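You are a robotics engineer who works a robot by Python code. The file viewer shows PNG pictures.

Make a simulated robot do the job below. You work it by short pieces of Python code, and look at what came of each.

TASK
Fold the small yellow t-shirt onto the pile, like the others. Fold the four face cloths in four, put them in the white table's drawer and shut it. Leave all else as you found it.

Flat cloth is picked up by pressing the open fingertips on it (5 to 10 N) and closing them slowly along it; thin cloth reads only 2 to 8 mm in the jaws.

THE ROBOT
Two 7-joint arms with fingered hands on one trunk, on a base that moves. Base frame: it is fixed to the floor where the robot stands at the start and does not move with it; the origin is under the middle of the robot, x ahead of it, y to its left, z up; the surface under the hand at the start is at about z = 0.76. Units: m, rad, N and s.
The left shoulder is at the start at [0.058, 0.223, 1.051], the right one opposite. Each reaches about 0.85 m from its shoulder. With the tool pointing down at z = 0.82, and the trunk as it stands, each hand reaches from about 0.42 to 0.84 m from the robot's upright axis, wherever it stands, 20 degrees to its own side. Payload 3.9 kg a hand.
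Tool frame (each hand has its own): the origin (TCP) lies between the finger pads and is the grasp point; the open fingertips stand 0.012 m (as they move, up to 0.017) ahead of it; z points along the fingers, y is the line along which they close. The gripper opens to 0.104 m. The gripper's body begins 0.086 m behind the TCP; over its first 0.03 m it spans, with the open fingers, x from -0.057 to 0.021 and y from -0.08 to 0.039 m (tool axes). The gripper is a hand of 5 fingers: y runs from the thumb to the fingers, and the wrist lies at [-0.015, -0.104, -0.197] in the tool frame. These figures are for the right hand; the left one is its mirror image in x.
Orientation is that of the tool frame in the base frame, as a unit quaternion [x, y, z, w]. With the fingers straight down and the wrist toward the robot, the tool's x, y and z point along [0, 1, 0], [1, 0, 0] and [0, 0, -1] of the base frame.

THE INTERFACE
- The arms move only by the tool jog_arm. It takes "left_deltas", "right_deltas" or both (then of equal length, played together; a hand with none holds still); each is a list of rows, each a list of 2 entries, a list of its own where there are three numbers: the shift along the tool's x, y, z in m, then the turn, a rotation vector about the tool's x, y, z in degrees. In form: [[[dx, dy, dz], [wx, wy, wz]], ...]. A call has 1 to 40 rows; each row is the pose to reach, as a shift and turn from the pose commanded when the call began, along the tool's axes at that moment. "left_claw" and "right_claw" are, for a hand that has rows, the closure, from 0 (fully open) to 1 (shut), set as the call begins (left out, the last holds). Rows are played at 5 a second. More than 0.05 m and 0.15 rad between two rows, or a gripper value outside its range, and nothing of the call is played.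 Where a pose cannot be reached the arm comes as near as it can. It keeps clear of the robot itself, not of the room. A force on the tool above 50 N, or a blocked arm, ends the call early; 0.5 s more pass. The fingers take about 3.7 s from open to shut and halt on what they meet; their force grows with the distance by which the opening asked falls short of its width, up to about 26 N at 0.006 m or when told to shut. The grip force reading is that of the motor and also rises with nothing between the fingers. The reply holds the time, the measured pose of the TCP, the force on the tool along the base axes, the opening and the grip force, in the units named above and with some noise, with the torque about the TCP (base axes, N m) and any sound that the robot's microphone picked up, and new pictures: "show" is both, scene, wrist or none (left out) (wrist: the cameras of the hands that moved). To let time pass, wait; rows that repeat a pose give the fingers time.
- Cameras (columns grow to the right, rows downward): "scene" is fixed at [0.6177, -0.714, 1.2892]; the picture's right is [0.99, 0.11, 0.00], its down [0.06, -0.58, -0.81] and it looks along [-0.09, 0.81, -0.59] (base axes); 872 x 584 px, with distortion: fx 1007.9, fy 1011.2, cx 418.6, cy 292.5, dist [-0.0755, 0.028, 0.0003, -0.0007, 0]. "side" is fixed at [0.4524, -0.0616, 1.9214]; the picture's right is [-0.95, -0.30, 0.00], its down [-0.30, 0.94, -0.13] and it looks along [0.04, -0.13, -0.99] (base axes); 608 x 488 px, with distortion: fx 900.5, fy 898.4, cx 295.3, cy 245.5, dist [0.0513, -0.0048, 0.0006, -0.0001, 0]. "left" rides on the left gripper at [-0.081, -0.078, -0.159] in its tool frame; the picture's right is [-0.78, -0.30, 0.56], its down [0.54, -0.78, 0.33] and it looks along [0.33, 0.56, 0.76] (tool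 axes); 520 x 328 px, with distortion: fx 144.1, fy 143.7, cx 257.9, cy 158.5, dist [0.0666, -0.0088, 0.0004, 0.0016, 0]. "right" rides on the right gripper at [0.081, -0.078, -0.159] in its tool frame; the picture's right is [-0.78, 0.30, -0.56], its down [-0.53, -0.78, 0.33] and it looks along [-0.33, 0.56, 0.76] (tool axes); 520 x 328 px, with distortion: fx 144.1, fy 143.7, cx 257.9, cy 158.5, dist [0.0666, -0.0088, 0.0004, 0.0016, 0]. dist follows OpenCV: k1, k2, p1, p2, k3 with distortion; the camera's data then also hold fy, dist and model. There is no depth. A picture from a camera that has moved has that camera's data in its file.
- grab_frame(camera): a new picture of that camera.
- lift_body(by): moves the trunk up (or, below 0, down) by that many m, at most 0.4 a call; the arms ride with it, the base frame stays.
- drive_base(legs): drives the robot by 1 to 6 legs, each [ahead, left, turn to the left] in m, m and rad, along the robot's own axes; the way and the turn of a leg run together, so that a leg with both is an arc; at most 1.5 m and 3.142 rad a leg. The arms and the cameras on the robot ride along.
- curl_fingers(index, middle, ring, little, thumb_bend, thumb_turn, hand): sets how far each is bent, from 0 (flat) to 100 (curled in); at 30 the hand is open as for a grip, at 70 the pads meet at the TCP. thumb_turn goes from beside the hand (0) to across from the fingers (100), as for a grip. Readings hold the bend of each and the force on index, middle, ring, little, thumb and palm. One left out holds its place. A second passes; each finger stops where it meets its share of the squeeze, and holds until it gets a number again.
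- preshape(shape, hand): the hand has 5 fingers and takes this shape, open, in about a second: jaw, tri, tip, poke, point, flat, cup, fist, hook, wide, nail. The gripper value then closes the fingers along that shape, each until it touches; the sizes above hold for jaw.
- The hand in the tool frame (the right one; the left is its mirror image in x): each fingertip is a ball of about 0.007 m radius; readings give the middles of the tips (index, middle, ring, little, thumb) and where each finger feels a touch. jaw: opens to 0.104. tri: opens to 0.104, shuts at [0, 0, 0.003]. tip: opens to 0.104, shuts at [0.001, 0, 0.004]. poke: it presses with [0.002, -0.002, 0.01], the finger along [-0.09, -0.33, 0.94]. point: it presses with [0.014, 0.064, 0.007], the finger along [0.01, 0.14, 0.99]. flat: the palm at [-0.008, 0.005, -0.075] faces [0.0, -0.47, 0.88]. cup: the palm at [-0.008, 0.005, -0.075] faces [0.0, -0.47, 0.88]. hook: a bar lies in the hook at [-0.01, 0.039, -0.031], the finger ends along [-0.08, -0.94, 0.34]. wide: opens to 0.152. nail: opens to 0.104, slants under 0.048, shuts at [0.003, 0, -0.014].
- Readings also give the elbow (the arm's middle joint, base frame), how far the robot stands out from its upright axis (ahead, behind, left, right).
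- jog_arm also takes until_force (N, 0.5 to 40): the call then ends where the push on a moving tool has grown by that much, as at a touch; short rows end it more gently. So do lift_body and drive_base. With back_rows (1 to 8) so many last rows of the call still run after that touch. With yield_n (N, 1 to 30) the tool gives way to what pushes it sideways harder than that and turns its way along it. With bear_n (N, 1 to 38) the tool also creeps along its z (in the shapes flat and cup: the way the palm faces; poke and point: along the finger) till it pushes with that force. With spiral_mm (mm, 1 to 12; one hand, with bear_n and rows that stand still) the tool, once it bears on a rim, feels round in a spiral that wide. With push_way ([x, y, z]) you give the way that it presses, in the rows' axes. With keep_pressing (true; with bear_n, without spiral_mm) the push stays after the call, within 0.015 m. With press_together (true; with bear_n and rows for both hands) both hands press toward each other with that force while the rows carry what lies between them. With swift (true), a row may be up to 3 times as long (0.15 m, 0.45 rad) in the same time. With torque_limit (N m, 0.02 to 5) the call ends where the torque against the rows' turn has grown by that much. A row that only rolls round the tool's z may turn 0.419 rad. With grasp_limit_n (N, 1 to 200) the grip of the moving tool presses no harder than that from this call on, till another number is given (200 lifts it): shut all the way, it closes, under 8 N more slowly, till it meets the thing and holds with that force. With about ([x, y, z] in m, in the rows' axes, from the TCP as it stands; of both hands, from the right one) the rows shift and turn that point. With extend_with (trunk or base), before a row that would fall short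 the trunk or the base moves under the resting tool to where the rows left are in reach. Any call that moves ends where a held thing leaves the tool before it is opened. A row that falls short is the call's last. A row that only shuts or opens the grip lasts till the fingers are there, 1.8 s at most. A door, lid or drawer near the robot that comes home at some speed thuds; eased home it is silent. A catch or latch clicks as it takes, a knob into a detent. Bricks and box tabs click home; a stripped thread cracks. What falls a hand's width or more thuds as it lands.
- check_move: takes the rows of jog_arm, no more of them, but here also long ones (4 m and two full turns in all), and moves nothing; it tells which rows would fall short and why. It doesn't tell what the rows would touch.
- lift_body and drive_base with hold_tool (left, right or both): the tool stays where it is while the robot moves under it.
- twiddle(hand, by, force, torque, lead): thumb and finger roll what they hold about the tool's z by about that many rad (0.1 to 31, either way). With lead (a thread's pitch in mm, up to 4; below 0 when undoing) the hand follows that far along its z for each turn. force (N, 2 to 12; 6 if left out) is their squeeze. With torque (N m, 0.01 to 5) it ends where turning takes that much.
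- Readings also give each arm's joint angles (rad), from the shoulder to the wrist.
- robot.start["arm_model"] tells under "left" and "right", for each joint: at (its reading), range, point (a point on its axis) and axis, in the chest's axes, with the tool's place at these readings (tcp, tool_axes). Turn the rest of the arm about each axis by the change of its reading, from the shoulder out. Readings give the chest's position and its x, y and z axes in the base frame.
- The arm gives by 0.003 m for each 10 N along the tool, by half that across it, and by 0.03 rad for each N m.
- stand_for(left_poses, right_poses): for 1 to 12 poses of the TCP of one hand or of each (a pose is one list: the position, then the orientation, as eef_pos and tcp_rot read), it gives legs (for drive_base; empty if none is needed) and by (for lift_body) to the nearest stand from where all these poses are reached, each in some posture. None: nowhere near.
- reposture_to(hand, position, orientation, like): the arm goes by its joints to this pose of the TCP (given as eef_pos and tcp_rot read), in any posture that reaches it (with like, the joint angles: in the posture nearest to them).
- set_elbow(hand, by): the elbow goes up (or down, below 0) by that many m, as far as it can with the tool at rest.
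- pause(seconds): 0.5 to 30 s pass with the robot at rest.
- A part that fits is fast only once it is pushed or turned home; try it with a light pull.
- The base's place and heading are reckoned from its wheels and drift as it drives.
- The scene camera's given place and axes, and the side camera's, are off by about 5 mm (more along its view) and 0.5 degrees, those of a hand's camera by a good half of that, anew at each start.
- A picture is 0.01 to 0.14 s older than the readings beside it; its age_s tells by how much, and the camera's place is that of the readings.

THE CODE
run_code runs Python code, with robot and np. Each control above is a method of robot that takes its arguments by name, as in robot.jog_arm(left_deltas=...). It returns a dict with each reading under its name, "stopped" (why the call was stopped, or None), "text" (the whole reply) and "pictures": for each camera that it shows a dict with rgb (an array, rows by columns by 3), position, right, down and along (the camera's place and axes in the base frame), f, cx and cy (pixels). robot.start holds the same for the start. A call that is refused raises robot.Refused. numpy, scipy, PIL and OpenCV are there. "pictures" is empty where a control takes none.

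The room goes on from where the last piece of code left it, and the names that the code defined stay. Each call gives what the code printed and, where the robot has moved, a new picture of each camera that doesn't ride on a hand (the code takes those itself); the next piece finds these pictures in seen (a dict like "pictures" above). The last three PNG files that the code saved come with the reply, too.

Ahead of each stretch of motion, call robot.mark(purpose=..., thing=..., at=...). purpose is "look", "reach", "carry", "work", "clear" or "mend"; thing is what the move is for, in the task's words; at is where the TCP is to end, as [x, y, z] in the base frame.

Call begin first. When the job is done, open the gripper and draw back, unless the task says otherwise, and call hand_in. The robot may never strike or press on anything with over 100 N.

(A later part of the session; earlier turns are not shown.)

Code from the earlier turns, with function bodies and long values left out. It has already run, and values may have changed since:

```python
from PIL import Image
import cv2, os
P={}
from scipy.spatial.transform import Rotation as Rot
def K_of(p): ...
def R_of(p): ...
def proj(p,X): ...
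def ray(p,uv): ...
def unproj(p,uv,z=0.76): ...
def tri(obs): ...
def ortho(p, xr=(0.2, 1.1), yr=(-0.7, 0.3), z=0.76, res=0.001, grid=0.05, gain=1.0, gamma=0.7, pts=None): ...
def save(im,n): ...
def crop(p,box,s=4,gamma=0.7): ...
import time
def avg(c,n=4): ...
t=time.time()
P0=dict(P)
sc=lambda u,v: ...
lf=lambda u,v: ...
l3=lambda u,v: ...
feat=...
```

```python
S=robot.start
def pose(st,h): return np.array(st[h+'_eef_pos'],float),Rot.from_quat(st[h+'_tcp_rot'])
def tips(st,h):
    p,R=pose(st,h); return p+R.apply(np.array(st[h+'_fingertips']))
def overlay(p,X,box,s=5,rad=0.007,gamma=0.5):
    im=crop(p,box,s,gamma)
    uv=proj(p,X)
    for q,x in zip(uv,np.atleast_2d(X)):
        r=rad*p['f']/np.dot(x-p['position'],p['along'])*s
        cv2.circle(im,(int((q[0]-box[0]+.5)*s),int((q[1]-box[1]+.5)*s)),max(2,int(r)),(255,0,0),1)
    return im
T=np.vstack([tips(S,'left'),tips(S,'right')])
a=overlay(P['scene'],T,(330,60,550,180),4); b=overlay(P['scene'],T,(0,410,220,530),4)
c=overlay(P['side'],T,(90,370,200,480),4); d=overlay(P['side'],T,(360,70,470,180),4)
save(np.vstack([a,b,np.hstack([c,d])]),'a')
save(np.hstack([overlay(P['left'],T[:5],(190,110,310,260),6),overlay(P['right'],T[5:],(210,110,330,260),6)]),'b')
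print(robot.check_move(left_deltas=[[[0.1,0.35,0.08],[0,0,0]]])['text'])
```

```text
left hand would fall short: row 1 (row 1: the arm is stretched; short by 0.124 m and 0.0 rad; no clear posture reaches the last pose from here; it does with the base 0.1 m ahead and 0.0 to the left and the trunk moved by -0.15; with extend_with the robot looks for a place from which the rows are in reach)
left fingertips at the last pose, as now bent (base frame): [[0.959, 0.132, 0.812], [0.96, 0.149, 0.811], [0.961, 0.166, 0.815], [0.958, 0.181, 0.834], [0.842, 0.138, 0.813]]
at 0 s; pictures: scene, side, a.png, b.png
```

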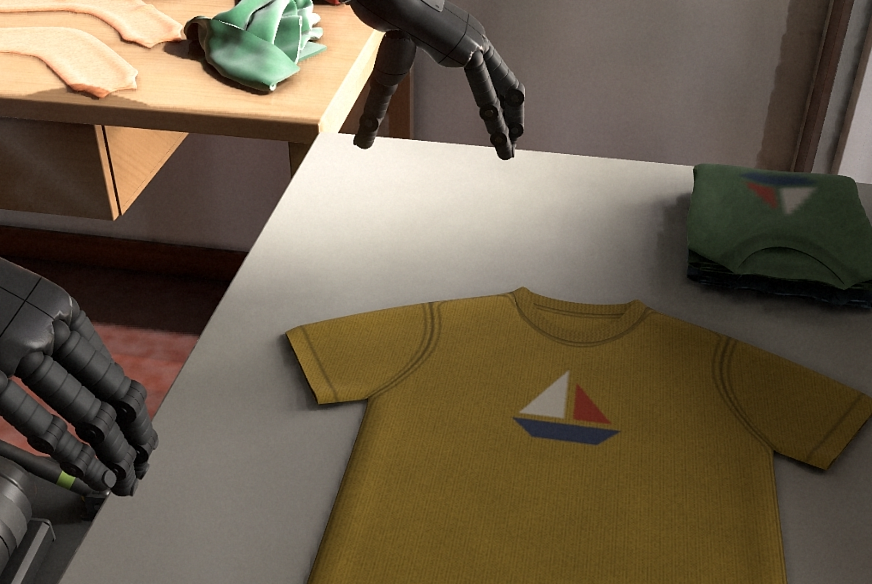

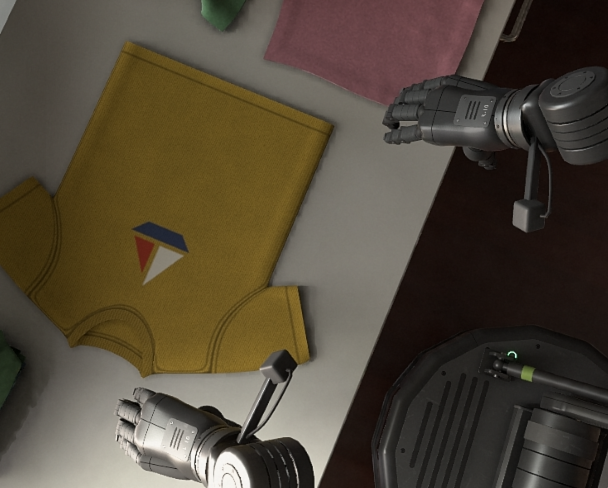

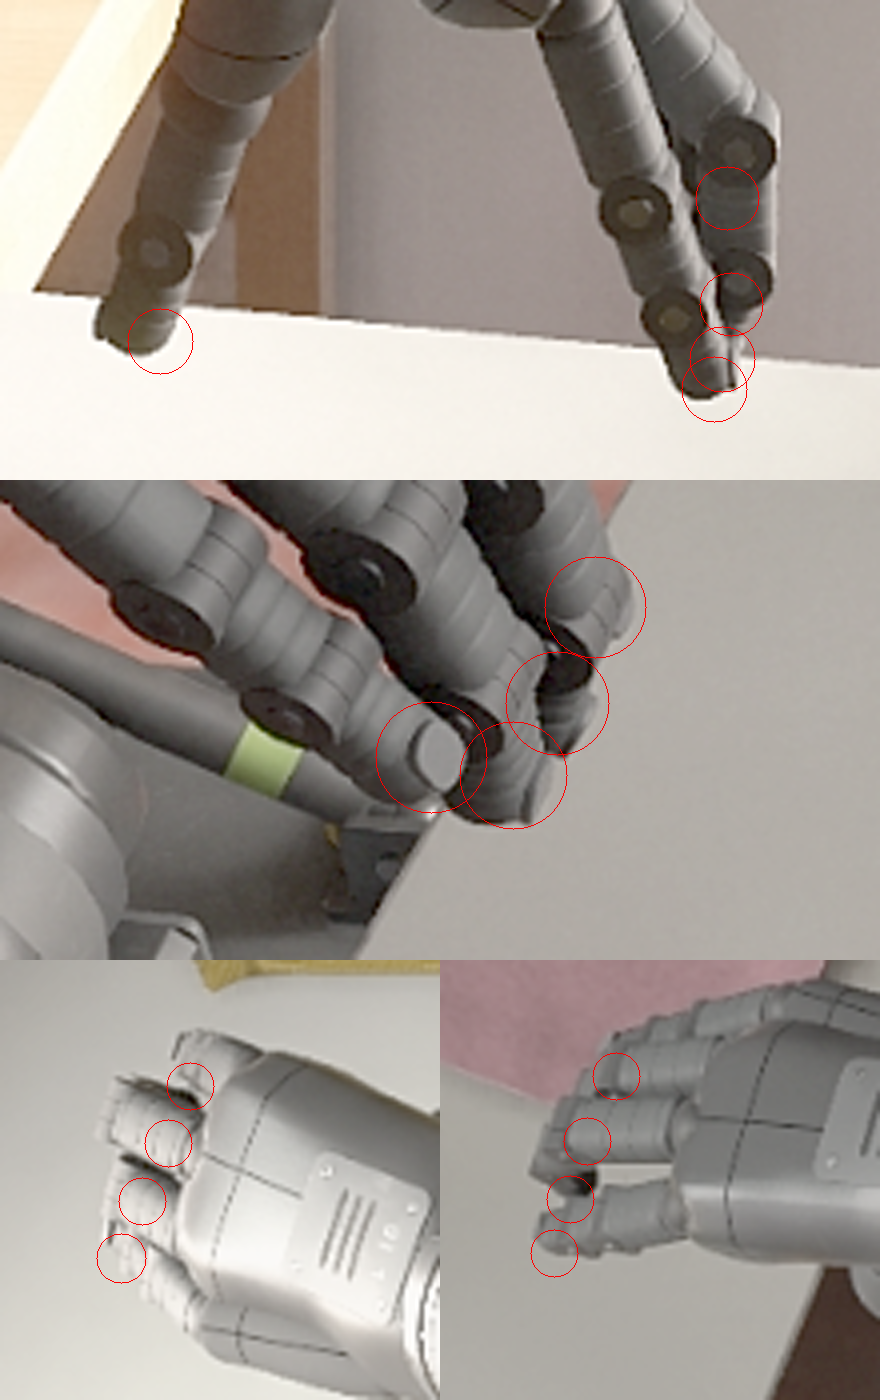

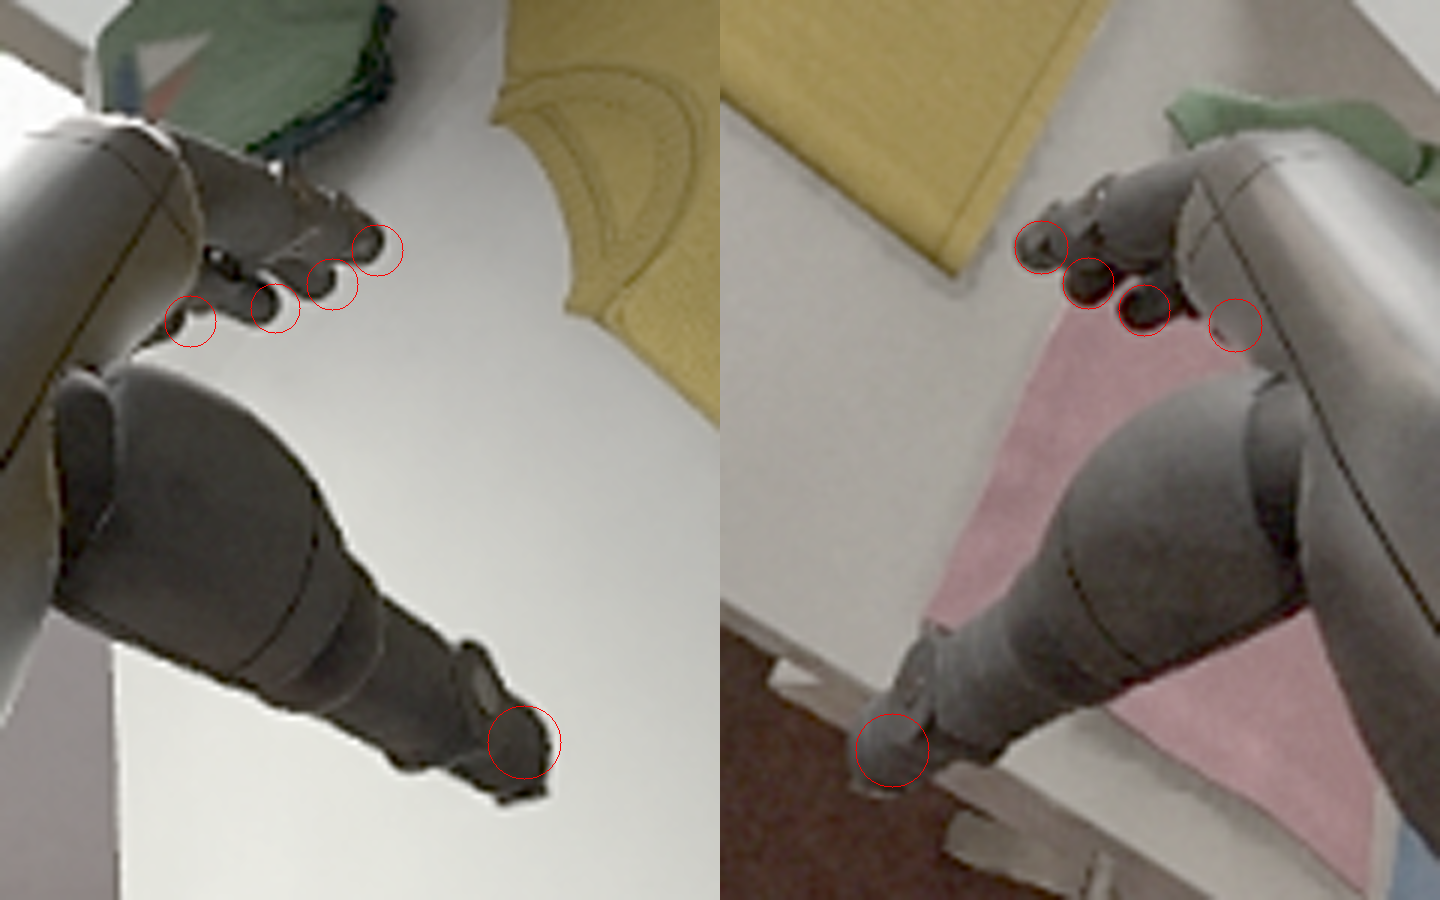

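```python
from scipy.optimize import least_squares
CN=['scene','side','left','right']
CORR={c:np.zeros(6) for c in CN}
def corr(p,c,v=None):
    v=CORR[c] if v is None else v
    q=dict(p); R=R_of(p)
    q['position']=p['position']+v[:3]@R
    R2=Rot.from_rotvec(v[3:]).as_matrix()@R
    q['right'],q['down'],q['along']=R2; return q
known=[]
for c,i,d,s in [('scene',4,(-5,-4),2),('scene',0,(-3,-5),2),('scene',7,(-3,0),3),('scene',5,(-1,-2),3),('side',0,(0,-7),2),('side',5,(0,-5.5),2),
  ('left',0,(-2.2,-1.1),.7),('left',1,(-2.8,-1),.7),('left',2,(-2.8,-1),.7),('left',4,(-1.5,1),2),('right',5,(0,0),.7),('right',6,(0,0),.7),('right',7,(0,0),.7),('right',9,(0,1),2)]:
    known.append((P0[c],c,T[i],proj(P0[c],T[i])[0]+d,s))
tracks=[[(P0[c],c,np.array(u,float)) for c,u in zip(CN,v)] for v in feat.values()]
tracks+=[[(P0['scene'],'scene',sc(*a)),(P0['left'],'left',lf(*b))] for a,b in [((765,455),(455,550)),((455,803),(745,468)),((1110,895),(692,283))]]
tracks+=[[(P0['side'],'side',np.array(a,float)),(P0['right'],'right',l3(*b))] for a,b in [((333,124),(752,469)),((126,41),(841,300))]]
def BA():
    X0=np.array([tri([(p,u) for p,c,u in t])[0] for t in tracks])
    def res(v):
        C={c:v[6*i:6*i+6] for i,c in enumerate(CN)}; X=v[24:].reshape(-1,3); r=[]
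        for c in CN:
            k=1 if c in('scene','side') else .6
            r+=list(C[c]/np.array([.004,.004,.007,.007,.007,.007])/k)
        for p,c,x,u,s in known: r+=list((proj(corr(p,c,C[c]),x)[0]-u)/s)
        for t,x in zip(tracks,X):
            for p,c,u in t: r+=list((proj(corr(p,c,C[c]),x)[0]-u)/(1.5 if c=='scene' else 1.0 if c=='side' else .6))
        return np.array(r)
    s=least_squares(res,np.r_[np.zeros(24),X0.ravel()],loss='soft_l1')
    for i,c in enumerate(CN): CORR[c]=s.x[6*i:6*i+6]; print(c,np.round(CORR[c][:3]*1000,1),np.round(np.degrees(CORR[c][3:]),2))
    print(np.round(s.x[24:].reshape(-1,3),4),np.sqrt(np.mean(s.fun**2)))
BA()
PC={c:corr(P0[c],c) for c in CN}
kw=dict(xr=(0.35,1.0),yr=(-0.5,0.1),z=0.767,res=0.001)
save(np.hstack([ortho(PC['scene'],**kw),ortho(PC['side'],**kw)]),'a')
save(np.hstack([ortho(PC['left'],**kw),ortho(PC['right'],**kw)]),'b')
```

```text
scene [-1.  -0.   3.9] [ 0.17 -0.25 -0.24]
side [ 0.7  1.2 -5.2] [0.29 0.18 0.15]
left [2.8 1.4 3.1] [ 0.04 -0.29 -0.14]
right [ 0.2  0.5 -1.6] [-0.09  0.1   0.05]
[[ 0.6713 -0.0888  0.7645]
 [ 0.6322  0.0209  0.7627]
 [ 0.7323  0.0125  0.7632]
 [ 0.5172 -0.139   0.7647]
 [ 0.6283 -0.1489  0.765 ]
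 [ 0.8756  0.1174  0.7956]
 [ 0.8136  0.0196  0.7932]
 [ 0.9054  0.0107  0.7899]
 [ 0.5017 -0.3696  0.7659]
 [ 0.7994 -0.3933  0.7635]] 0.5100543035504755
at 0 s; pictures: a.png, b.png
```

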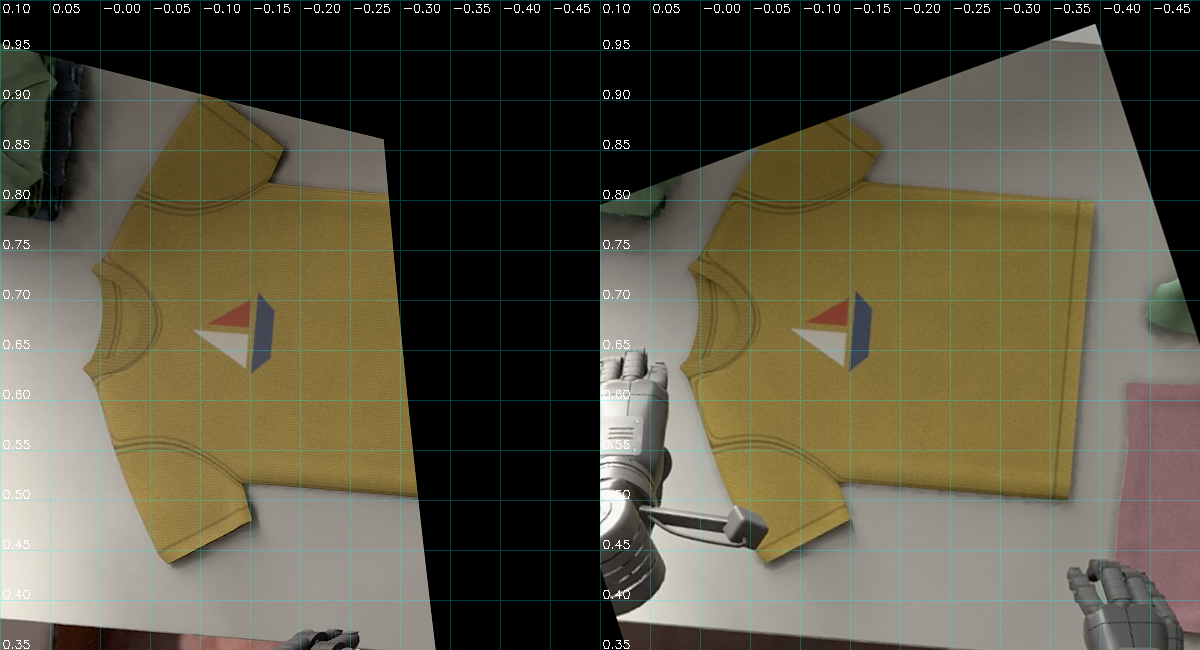

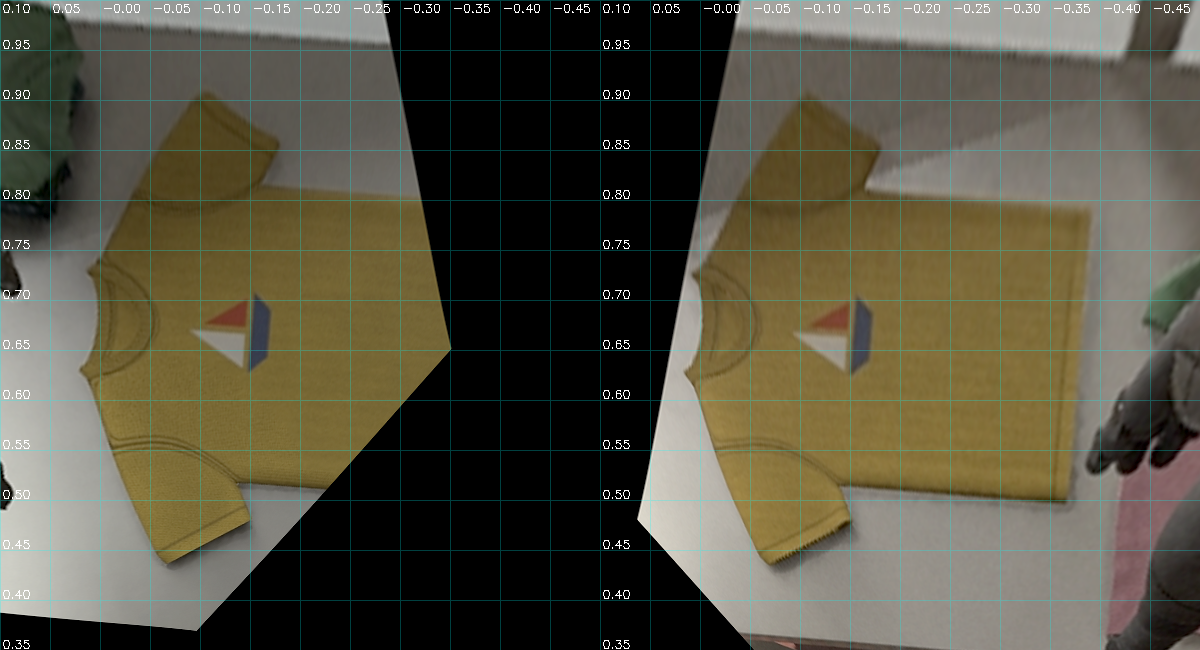

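```python
from scipy.interpolate import PchipInterpolator, CubicSpline
from scipy.spatial.transform import RotationSpline, Slerp
R0=Rot.from_matrix(np.array([[0,1,0],[1,0,0],[0,0,-1.]]).T)
def ori(yaw=0,tilt=0,roll=0):
    return Rot.from_euler('z',yaw,degrees=True)*Rot.from_euler('y',-tilt,degrees=True)*Rot.from_euler('x',roll,degrees=True)*R0
ST=dict(robot.start); LOG=[]
def upd(r):
    global ST
    ST={**ST,**{k:v for k,v in r.items() if k not in('pictures',)}}; LOG.append({k:v for k,v in r.items() if k!='pictures'}); return r
def show(r=None,hs=('left','right')):
    r=r or ST
    print('t',r.get('time'),'stopped',r.get('stopped'),'base',r.get('robot x, y, heading'),'chest',r.get('chest position'))
    for h in hs:
        p,R=pose(ST,h); e=(R*R0.inv()).as_euler('ZYX',degrees=True)
        print(' ',h,np.round(p,4),'ypr',np.round([e[0],-e[1],e[2]],1),'F',ST[h+'_contact_force'],'w',ST[h+'_grip_width'],'gf',ST[h+'_gripper_force'],'ff',ST[h+'_finger forces'],'elb',ST[h+'_elbow'])
    for l in r.get('text','').split('\n'):
        if any(w in l.lower() for w in ['sound','short','heard','thud','click','stop','left the','slip']): print('  >>',l)
def path(W,v=0.18,w=0.55,nmin=2,ease=True,start=None):
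    """W: hand -> list of (pos,Rot); same count per hand. Returns hand -> list of (pos,Rot), one per row"""
    K={h:[start[h] if start else pose(ST,h)]+[(np.array(p,float),R) for p,R in W[h]] for h in W}
    m=len(next(iter(K.values())))
    dt=np.array([max(max(np.linalg.norm(K[h][i+1][0]-K[h][i][0])/v,(K[h][i+1][1]*K[h][i][1].inv()).magnitude()/w) for h in K) for i in range(m-1)])+1e-3
    t=np.r_[0,np.cumsum(dt)]; Tt=t[-1]
    n=max(nmin,int(np.ceil(Tt/0.2))+(2 if ease else 0))
    while True:
        if ease and n>=4:
            wts=np.ones(n); wts[0]=wts[-1]=0.35; wts[1]=wts[-2]=0.75
        else: wts=np.ones(n)
        s=np.cumsum(wts)/wts.sum()*Tt
        out={}; ok=True
        for h in K:
            Pp=PchipInterpolator(t,np.array([k[0] for k in K[h]]))(s)
            Rs=Slerp(t,Rot.concatenate([k[1] for k in K[h]]))(np.clip(s,0,Tt))
            out[h]=[(Pp[i],Rs[i]) for i in range(n)]
            q=[K[h][0]]+out[h]
            for a,b in zip(q,q[1:]):
                if np.linalg.norm(a[0]-b[0])>0.048 or (a[1].inv()*b[1]).magnitude()>0.145: ok=False
        if ok: return out
        n+=1
def rows_of(h,L):
    p0,Rr=pose(ST,h)
    return [[[float(x) for x in Rr.inv().apply(p-p0)],[float(x) for x in (Rr.inv()*R).as_rotvec(degrees=True)]] for p,R in L]
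def check(PT):
    n=len(next(iter(PT.values()))); idx=np.unique(np.linspace(0,n-1,min(n,40)).round().astype(int))
    r=robot.check_move(**{h+'_deltas':rows_of(h,[PT[h][i] for i in idx]) for h in PT})
    txt='\n'.join(l for l in r['text'].split('\n') if 'fingertips at' not in l)
    return txt
def play(PT,claw=None,hold=0,**kw):
    PT={h:L+[L[-1]]*hold for h,L in PT.items()}
    n=len(next(iter(PT.values())))
    for a in range(0,n,40):
        args={h+'_deltas':rows_of(h,PT[h][a:a+40]) for h in PT}
        if claw is not None and a==0:
            for h in PT:
                c=claw.get(h) if isinstance(claw,dict) else claw
                if c is not None: args[h+'_claw']=float(c)
        r=upd(robot.jog_arm(**args,**kw))
        if r['stopped']: break
    return r
def snap(c,n=1):
    return corr(avg(c,n),c)
# own arm model
AM=robot.start['arm_model']
def fk(h,q):
    m=AM[h]; R=np.array(m['tool_axes']).T; p=np.array(m['tcp'],float)
    pts=np.array(m['point'],float); ax=np.array(m['axis'],float); ax/=np.linalg.norm(ax,axis=1,keepdims=True)
    Rc=np.eye(3); tc=np.zeros(3); Pj=[];Aj=[]
    for i in range(7):
        Pj.append(Rc@pts[i]+tc); Aj.append(Rc@ax[i])
        Ri=Rot.from_rotvec(ax[i]*(q[i]-m['at'][i])).as_matrix()
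        tc=Rc@(pts[i]-Ri@pts[i])+tc; Rc=Rc@Ri
    return Rc@p+tc,Rc@R,np.array(Pj),np.array(Aj)
def chest(base=None):
    c=np.array(ST['chest position']); A=np.array(ST['chest axes']).T
    if base is None: return c,A
    b=ST['robot x, y, heading']; Rz=Rot.from_euler('z',base[2]-b[2]).as_matrix()
    return Rz@(c-[b[0],b[1],0])+[base[0],base[1],0],Rz@A
def ik(h,p,R,q,ch,it=40):
    c,A=ch; pt=A.T@(p-c); Rt=A.T@R.as_matrix(); rg=np.array(AM[h]['range']); q=np.array(q,float); mid=rg.mean(1); hw=(rg[:,1]-rg[:,0])/2
    for k in range(it):
        x,Rx,Pj,Aj=fk(h,q); e=np.r_[pt-x,0.3*Rot.from_matrix(Rt@Rx.T).as_rotvec()]
        J=np.vstack([np.cross(Aj,x-Pj).T,0.3*Aj.T]); Ji=J.T@np.linalg.inv(J@J.T+1e-4*np.eye(6))
        g=-((q-mid)/hw)**7*0.05*(k<it-8)
        dq=Ji@e+(np.eye(7)-Ji@J)@g; dq*=min(1,0.3/np.abs(dq).max()); q=np.clip(q+dq,rg[:,0]+.02,rg[:,1]-.02)
    return q,np.linalg.norm(e),c+A@Pj[3]
def simpath(h,L,base=None,q=None,pr=True):
    q=ST[h+'_joint angles'] if q is None else q; ch=chest(base); rg=np.array(AM[h]['range']); worst=0
    for p,R in L:
        q,e,el=ik(h,np.array(p,float),R,q,ch); worst=max(worst,e)
        if pr: print(h,np.round(p,3),'err %.3f'%e,'q',np.round(q,2),'elb',np.round(el,2))
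    return q,worst
YAW=-4.5
U=np.array([0.0785,0.9969,0]); V=np.array([0.9969,-0.0785,0]); H0=np.array([0.6505,-0.3815,0])
def sh(u,v,z): return H0+u*U+v*V+[0,0,z]
for base in [(0,0,0),(0.04,-0.15,-0.078)]:
  print(base)
  for h,u in [('left',0.365),('right',0.018)]:
    simpath(h,[(sh(u,.08,.772),ori(YAW)),(sh(u,.12,.95),ori(YAW,20)),(sh(u,.17,1.10),ori(YAW,45)),(sh(u,0,.93),ori(YAW,35)),(sh(u,-.15,.78),ori(YAW,20))],base)
```

```text
(0, 0, 0)
left [ 0.759 -0.024  0.772] err 0.017 q [ 1.58 -0.33 -1.34  0.05  1.02 -0.84  0.43] elb [0.37 0.14 1.  ]
left [ 0.799 -0.027  0.95 ] err 1.150 q [ 2.2  -0.31  0.13  0.38  2.48 -1.92 -2.9 ] elb [0.3  0.13 1.25]
left [ 0.849 -0.031  1.1  ] err 0.000 q [ 1.81 -0.35 -0.14  0.25  2.69  0.55 -2.54] elb [0.36 0.11 1.09]
left [ 0.679 -0.018  0.93 ] err 0.000 q [ 0.96 -0.17 -0.49  1.58  2.83  1.21 -2.67] elb [0.3  0.16 0.84]
left [ 0.53  -0.006  0.78 ] err 0.000 q [ 0.53 -0.05 -0.66  1.95  2.79  1.43 -2.6 ] elb [0.19 0.19 0.75]
right [ 0.732 -0.37   0.772] err 0.078 q [-1.13  2.55  0.66  0.84  2.12 -0.49  0.26] elb [ 0.33 -0.4   1.11]
right [ 0.772 -0.373  0.95 ] err 0.000 q [-0.93  2.53  0.68  1.01  1.73 -0.38  0.6 ] elb [ 0.31 -0.4   1.16]
right [ 0.821 -0.377  1.1  ] err 0.000 q [-0.9   2.53  0.84  0.92  0.94 -0.23  1.23] elb [ 0.31 -0.4   1.17]
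right [ 0.652 -0.364  0.93 ] err 0.000 q [-0.86  2.04  0.8   1.82  0.27 -0.64  1.69] elb [ 0.2  -0.51  1.12]
right [ 0.502 -0.352  0.78 ] err 0.000 q [-0.82  1.87  0.44  2.17  0.09 -0.78  1.82] elb [ 0.16 -0.53  1.09]
(0.04, -0.15, -0.078)
left [ 0.759 -0.024  0.772] err 0.000 q [ 1.42  0.48 -1.25  1.15  0.84 -1.09  0.71] elb [0.41 0.18 0.96]
left [ 0.799 -0.027  0.95 ] err 0.000 q [ 1.61  0.54 -1.2   1.3   0.71 -1.09  0.8 ] elb [0.42 0.2  1.02]
left [ 0.849 -0.031  1.1  ] err 0.000 q [ 1.72  0.5  -1.15  1.23  0.41 -0.87  0.9 ] elb [0.42 0.18 1.05]
left [ 0.679 -0.018  0.93 ] err 0.000 q [ 1.38  0.84 -1.19  2.02  0.25 -1.21  1.22] elb [0.35 0.28 0.98]
left [ 0.53  -0.006  0.78 ] err 0.000 q [ 1.07  0.98 -1.32  2.35  0.11 -1.37  1.41] elb [0.3  0.32 0.93]
right [ 0.732 -0.37   0.772] err 0.141 q [-1.13  2.55  0.96  1.22  1.32 -0.69  1.07] elb [ 0.34 -0.57  1.12]
right [ 0.772 -0.373  0.95 ] err 0.058 q [-1.13  2.55  1.25  1.31  0.98 -0.83  1.13] elb [ 0.34 -0.57  1.12]
right [ 0.821 -0.377  1.1  ] err 0.075 q [-1.07  2.55  1.35  1.24  0.56 -0.73  1.35] elb [ 0.33 -0.56  1.14]
right [ 0.652 -0.364  0.93 ] err 0.000 q [-0.97  2.42  0.96  2.01  0.32 -1.07  1.87] elb [ 0.3  -0.6   1.15]
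right [ 0.502 -0.352  0.78 ] err 0.000 q [-1.09  2.47  0.68  2.34  0.2  -1.29  2.18] elb [ 0.32 -0.59  1.12]
at 0 s; pictures: none, as the robot has not moved
```

```python
robot.mark(purpose='reach',thing='small yellow t-shirt',at=[0.40,-0.52,0.905])
r=upd(robot.drive_base(legs=[[0.046,-0.148,-0.08]])); show(r); print(r['text'])
for c in ['left','right']: P[c]=snap(c,2)
save(crop(P['right'],(0,0,520,328),3),'a')
kw=dict(xr=(0.35,1.0),yr=(-0.5,0.1),z=0.765,res=0.001)
save(np.hstack([ortho(P['left'],**kw),ortho(P['right'],**kw)]),'b')
```

```text
t 2.1 stopped None base [0.0382, -0.1434, -0.08] chest [0.0581, -0.1483, 1.0573]
  left [ 0.5918 -0.1531  0.894 ] ypr [-4.5 -0.2 -0. ] F [-0.2, 0.2, 0.1] w 0.1036 gf 0.1 ff [0.0, 0.1, 0.0, 0.1, 0.0, 0.0] elb [0.428, 0.154, 1.003]
  right [ 0.3793 -0.5169  0.9055] ypr [-4.6 -0.1  0.1] F [0.2, -0.1, 0.1] w 0.1036 gf 0.1 ff [0.1, 0.0, 0.0, 0.1, 0.0, 0.0] elb [0.027, -0.637, 1.238]
time: 2.1
left_eef_pos: [0.5918, -0.1531, 0.894]
left_tcp_rot: [0.734, 0.679, -0.001, -0.001]
left_contact_force: [-0.2, 0.2, 0.1]
left_ft_torque: [-0.03, -0.02, -0.01]
left_grip_width: 0.1036
left_gripper_force: 0.1
left_shape: jaw
left_bend: [30.0, 30.0, 30.0, 30.0, 30.0, 97.0]
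left_finger forces: [0.0, 0.1, 0.0, 0.1, 0.0, 0.0]
left_fingertips: [[-0.0055, 0.0576, 0.0027], [0.0114, 0.0587, 0.0045], [0.028, 0.0598, 0.0001], [0.042, 0.0575, -0.018], [0.0003, -0.0592, 0.0016]]
left_joint angles: [1.559, 0.389, -1.22, 1.787, 0.831, -1.691, 1.215]
left_elbow: [0.428, 0.154, 1.003]
right_eef_pos: [0.3793, -0.5169, 0.9055]
right_tcp_rot: [0.735, 0.678, 0.0, -0.001]
right_contact_force: [0.2, -0.1, 0.1]
right_ft_torque: [0.0, 0.04, 0.0]
right_grip_width: 0.1036
right_gripper_force: 0.1
right_shape: jaw
right_bend: [30.0, 30.0, 30.0, 30.0, 30.0, 97.0]
right_finger forces: [0.1, 0.0, 0.0, 0.1, 0.0, 0.0]
right_fingertips: [[0.0061, 0.0582, 0.0026], [-0.0109, 0.0584, 0.0038], [-0.0277, 0.0589, -0.0003], [-0.0427, 0.0569, -0.0189], [-0.0006, -0.0596, 0.0024]]
right_joint angles: [0.426, 2.206, -0.363, 2.452, 1.351, -0.616, 1.005]
right_elbow: [0.027, -0.637, 1.238]
trunk travel left (down, up): [-0.175, 0.216]
robot x, y, heading: [0.0382, -0.1434, -0.08]
stands out: [0.63, 0.42, 0.4, 0.57]
chest position: [0.0581, -0.1483, 1.0573]
chest axes: [[0.9829, -0.0785, -0.1669], [0.0798, 0.9968, 0.0009], [0.1663, -0.0142, 0.986]]
at 2 s; pictures: scene, side, a.png, b.png
```

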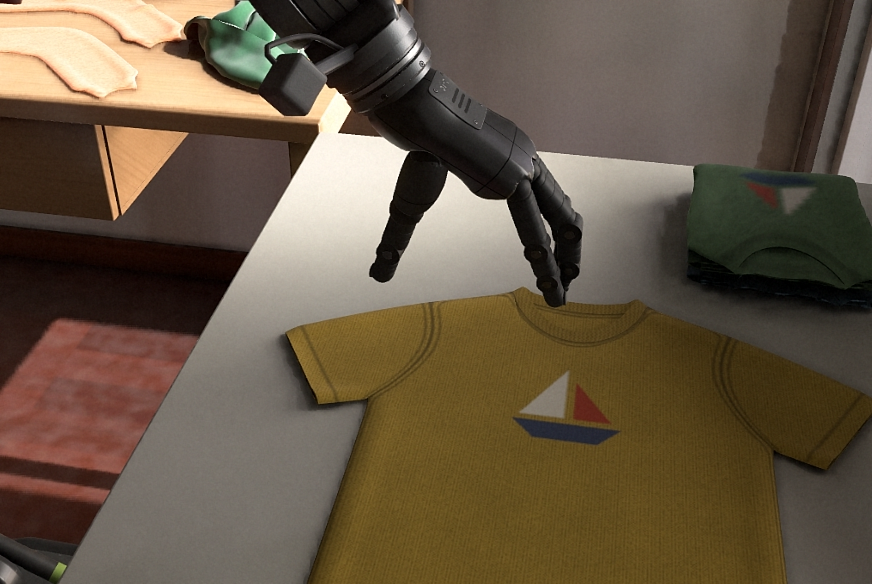

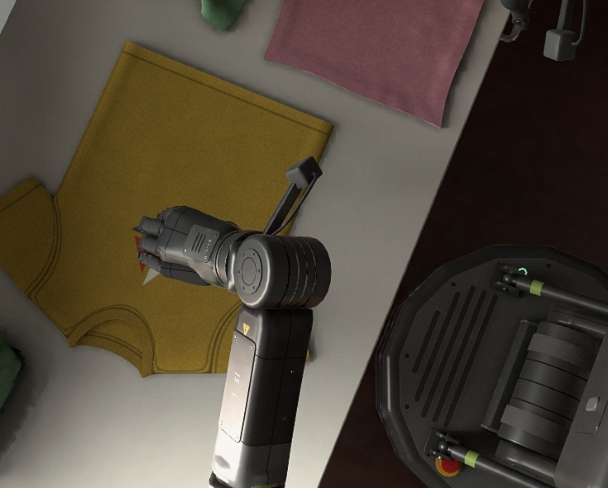

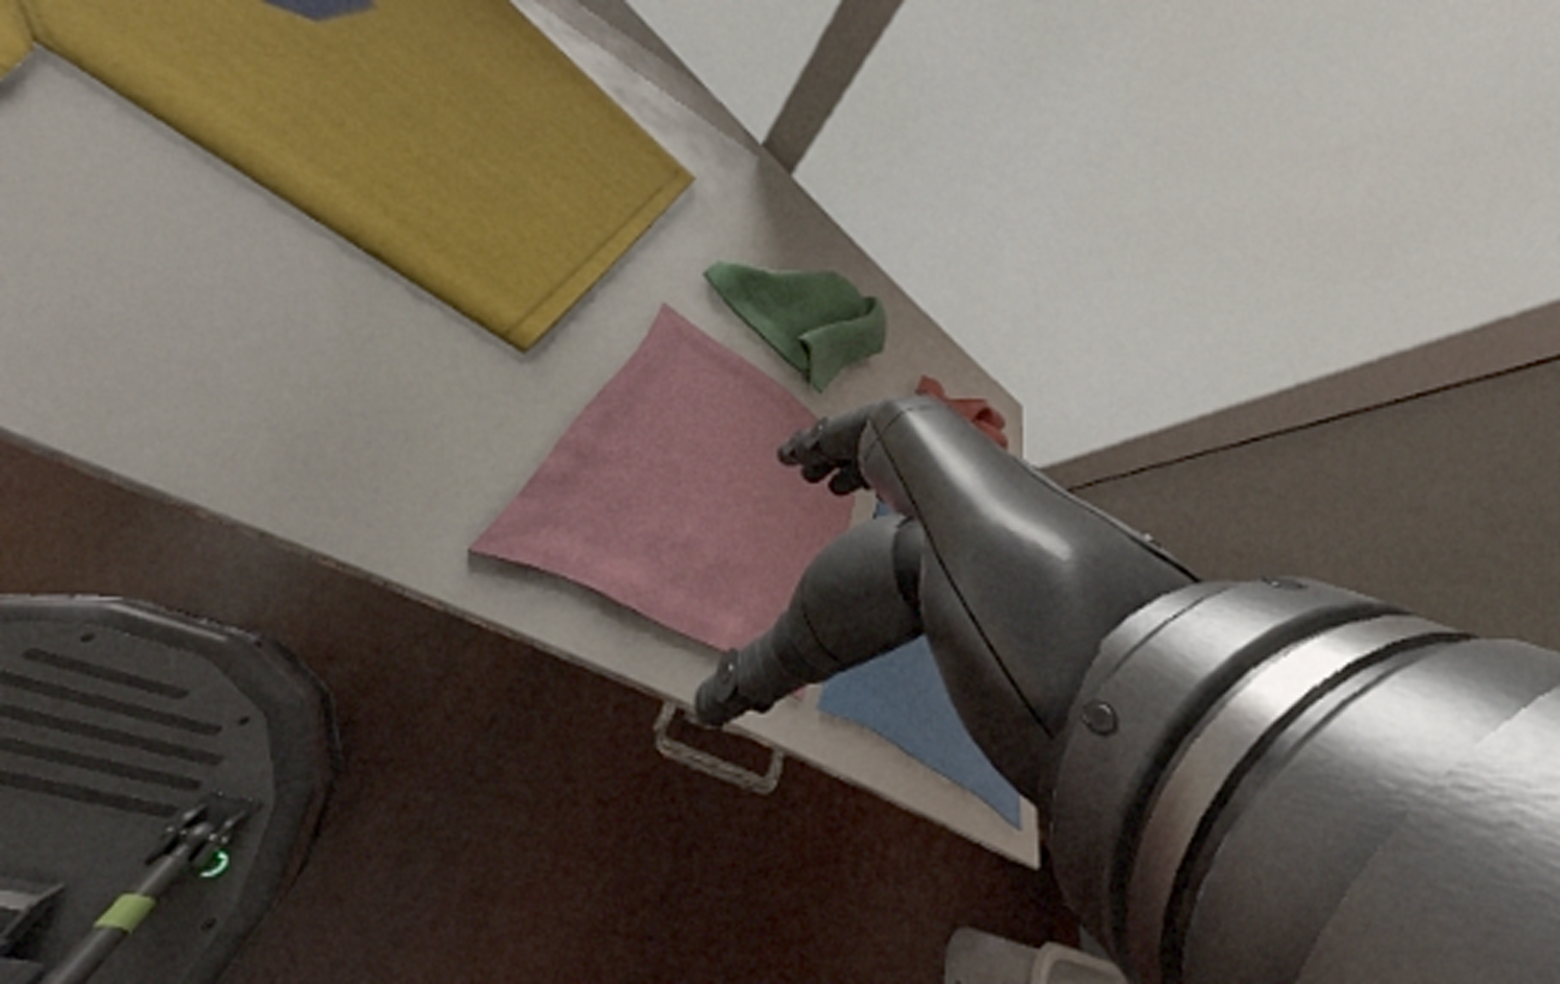

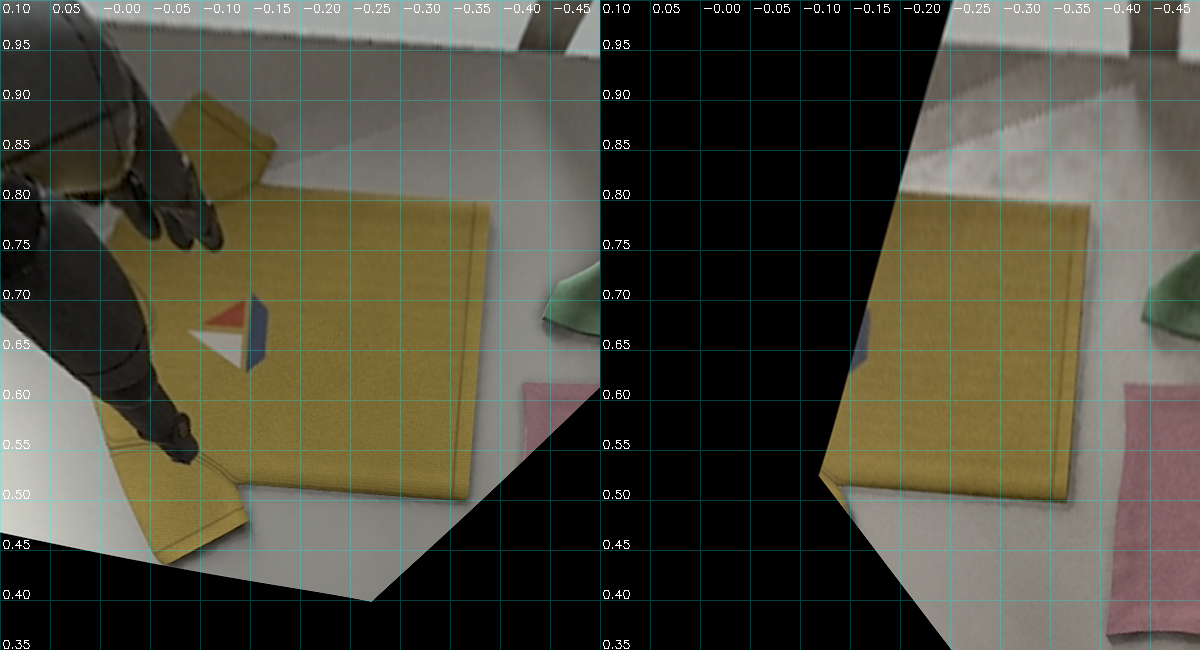

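```python
DRIFT=np.array([-0.001,0.003,0.0]) # x,y,yaw: fixed-camera frame -> the robot's reckoned frame
def drift(p,D=None):
    D=DRIFT if D is None else D
    q=dict(p); Rz=Rot.from_euler('z',D[2]); c=np.array([0.6,-0.2,0])
    q['position']=Rz.apply(p['position']-c)+c+[D[0],D[1],0]
    for k in('right','down','along'): q[k]=Rz.apply(p[k])
    return q
def snap(c,n=1):
    p=corr(avg(c,n),c)
    return drift(p) if c in('scene','side') else p
H0=np.array([0.6495,-0.3785,0])
uL,uR=0.363,0.019
PT=path({'left':[(sh(uL,.08,.81),ori(YAW))],'right':[(sh(uR,.08,.81),ori(YAW))]})
print(len(PT['left']),check(PT))
W={h:[(sh(u,.08,.81),ori(YAW)),(sh(u,.08,.77),ori(YAW)),(sh(u,.12,.95),ori(YAW,20)),(sh(u,.18,1.10),ori(YAW,45)),(sh(u,0,.93),ori(YAW,35)),(sh(u,-.15,.78),ori(YAW,20))] for h,u in [('left',uL),('right',uR)]}
print(check(path(W)))
```

```text
13 every row is in reach
every row is in reach
at 2 s; pictures: scene, side
```

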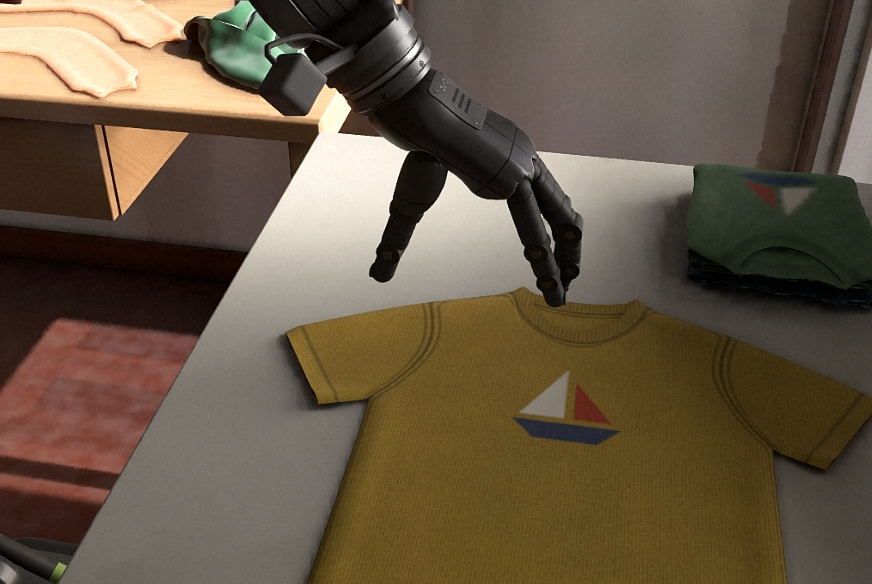

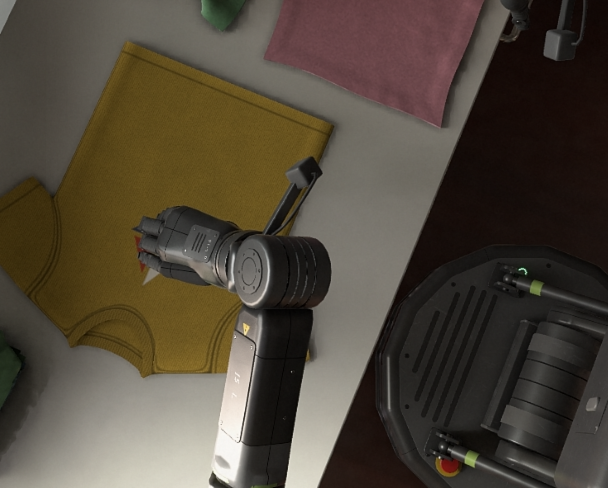

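```python
uL,uR=0.358,0.020
robot.mark(purpose='reach',thing='small yellow t-shirt',at=list(sh(uL,.08,.772)))
pl,_=pose(ST,'left'); pr,_=pose(ST,'right')
PT=path({'left':[(sh(uL-.02,.05,.86),ori(YAW)),(sh(uL,.08,.80),ori(YAW))],'right':[(sh(uR-.01,.04,.86),ori(YAW)),(sh(uR,.08,.80),ori(YAW))]})
r=play(PT,claw=0.52); show(r)
for h in('left','right'): print(ST[h+'_fingertips'],ST[h+'_joint angles'])
for c in ['left','right']: P[c]=snap(c,2)
save(np.vstack([crop(P['left'],(0,0,520,328),2),crop(P['right'],(0,0,520,328),2)]),'a')
save(ortho(P['right'],xr=(0.2,1.0),yr=(-1.1,-0.2),z=0.763),'b')
```

```text
t 7.3 stopped None base [0.0381, -0.1434, -0.08] chest [0.0609, -0.1474, 1.0564]
  left [ 0.7562 -0.0276  0.8015] ypr [-4.5 -0.2 -0. ] F [0.0, -0.2, 0.0] w 0.05 gf 0.0 ff [0.0, 0.0, 0.0, 0.0, 0.1, 0.0] elb [0.414, 0.183, 0.973]
  right [ 0.7303 -0.3635  0.8013] ypr [-4.6 -0.2  0.1] F [0.2, 0.0, 0.2] w 0.0498 gf 0.1 ff [0.0, 0.0, 0.1, 0.1, 0.1, 0.1] elb [0.358, -0.502, 0.935]
[[-0.0059, 0.0322, 0.0041], [0.0113, 0.032, 0.0045], [0.0268, 0.0319, 0.0002], [0.0425, 0.0347, -0.0124], [-0.0006, -0.0331, 0.003]] [1.456, 0.478, -1.208, 1.196, 0.841, -1.176, 0.714]
[[0.0057, 0.0319, 0.0042], [-0.0109, 0.0314, 0.0032], [-0.027, 0.0332, 0.0002], [-0.0429, 0.035, -0.0118], [0.0004, -0.0332, 0.0033]] [1.319, 0.38, -0.927, 1.183, 0.653, -1.288, 0.606]
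at 7 s; pictures: scene, side, a.png, b.png
```

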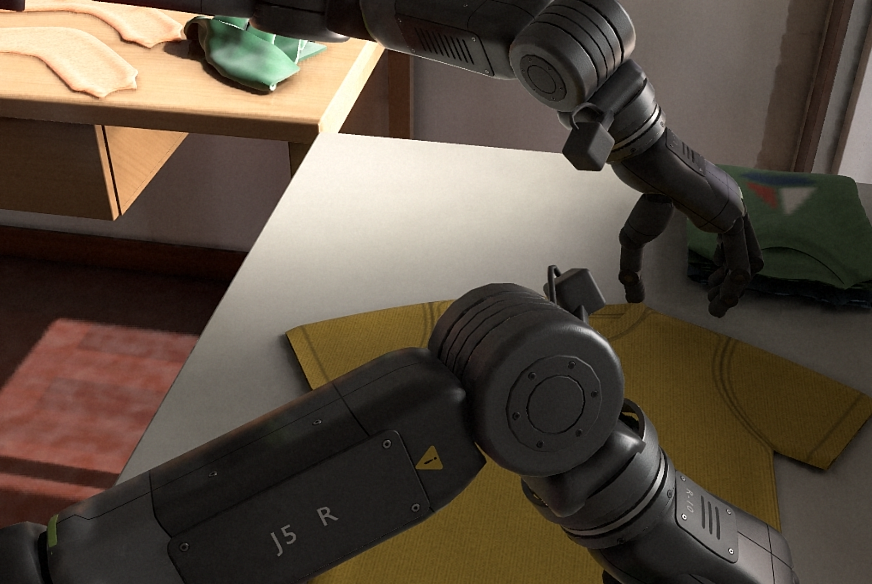

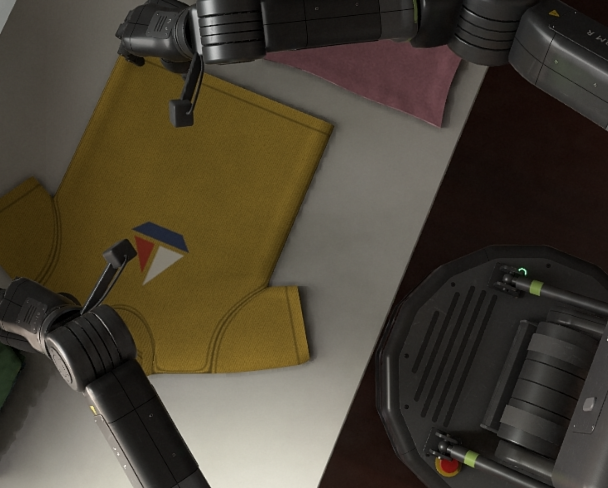

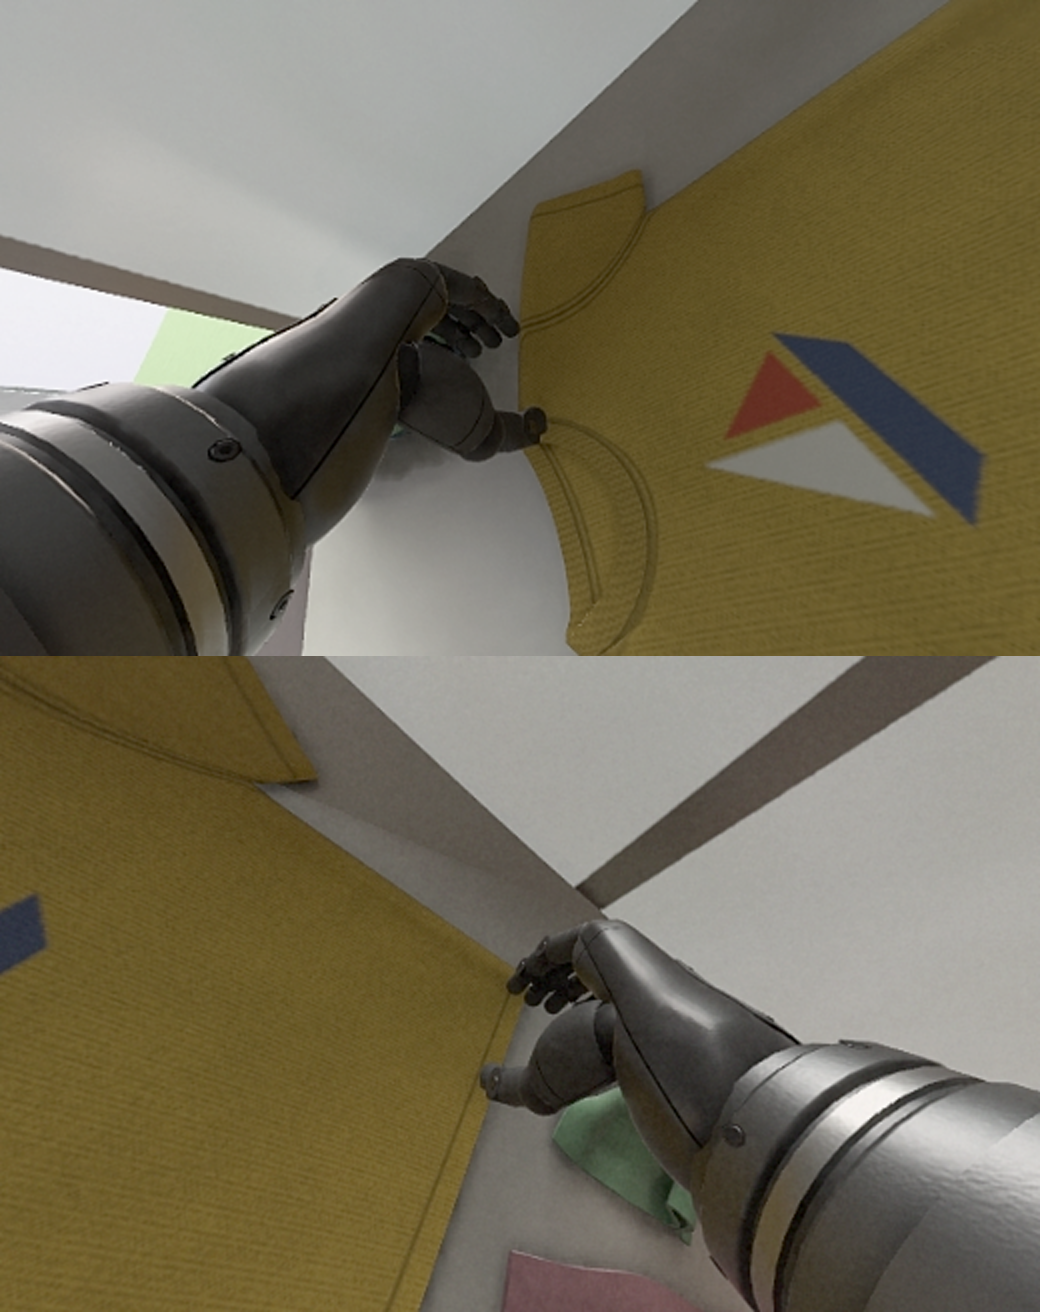

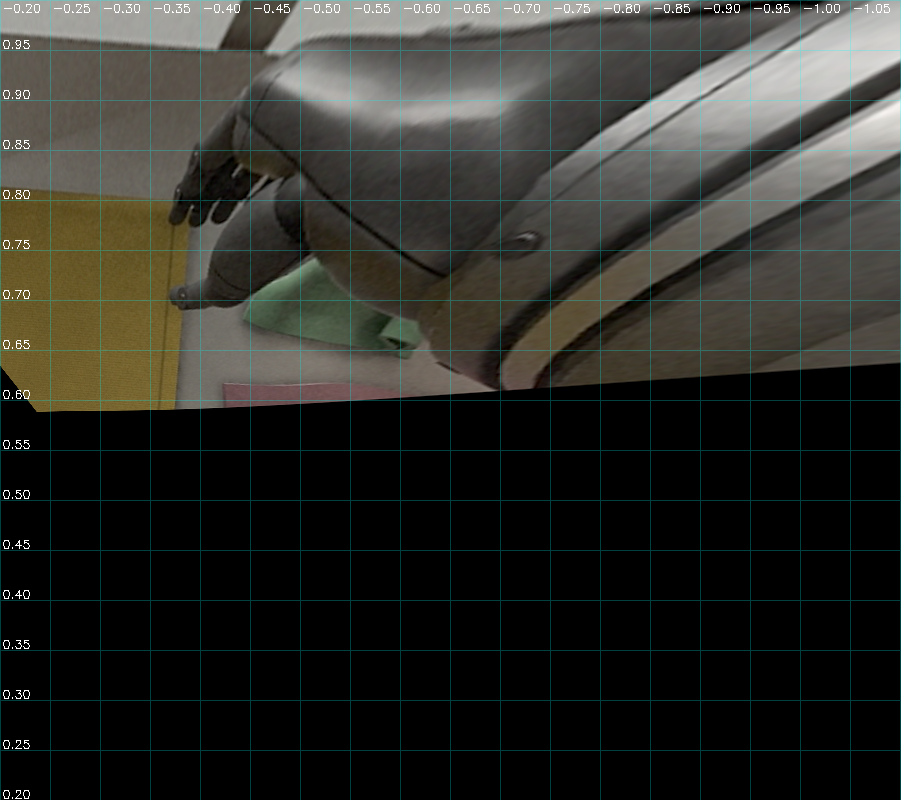

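```python
def still(hs,n): return {h+'_deltas':[[[0,0,0],[0,0,0]]]*n for h in hs}
PT=path({'left':[(sh(uL,.08,.779),ori(YAW))],'right':[(sh(uR,.08,.779),ori(YAW))]},v=0.06)
r=play(PT,hold=5,bear_n=7); show(r); print(r['text'][:600])
```

```text
t 9.4 stopped None base [0.0381, -0.1434, -0.08] chest [0.0589, -0.1473, 1.0563]
  left [ 0.7582 -0.0281  0.773 ] ypr [-4.5  0.2  0. ] F [-0.3, 0.6, 7.7] w 0.05 gf 0.0 ff [0.1, 0.1, 0.0, 0.1, 0.0, 0.1] elb [0.412, 0.177, 0.959]
  right [ 0.7307 -0.3648  0.7734] ypr [-4.5  0.4 -0.1] F [-0.4, -0.5, 6.4] w 0.05 gf 0.1 ff [0.0, 0.0, 0.0, 0.0, 0.0, 0.1] elb [0.353, -0.4999, 0.922]
time: 9.4
left_eef_pos: [0.7582, -0.0281, 0.773]
left_tcp_rot: [0.734, 0.679, 0.001, 0.001]
left_contact_force: [-0.3, 0.6, 7.7]
left_mean force: [-0.25, 0.77, 9.37]
left_ft_torque: [0.01, 0.26, 0.0]
left_grip_width: 0.05
left_gripper_force: 0.0
left_shape: jaw
left_bend: [51.0, 51.0, 51.0, 51.0, 52.0, 100.0]
left_finger forces: [0.1, 0.1, 0.0, 0.1, 0.0, 0.1]
left_fingertips: [[-0.0059, 0.0322, 0.0041], [0.0113, 0.032, 0.0045], [0.0268, 0.0319, 0.0002], [0.0425, 0.0347, -0.0124], [-0.0006, -0.0331, 0.003]]
left_joint angles: [1.408, 0.461, -1.211, 1.154, 0.81, -1.119, 0.712]
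left_elbow: [0.412
at 9 s; pictures: scene, side
```

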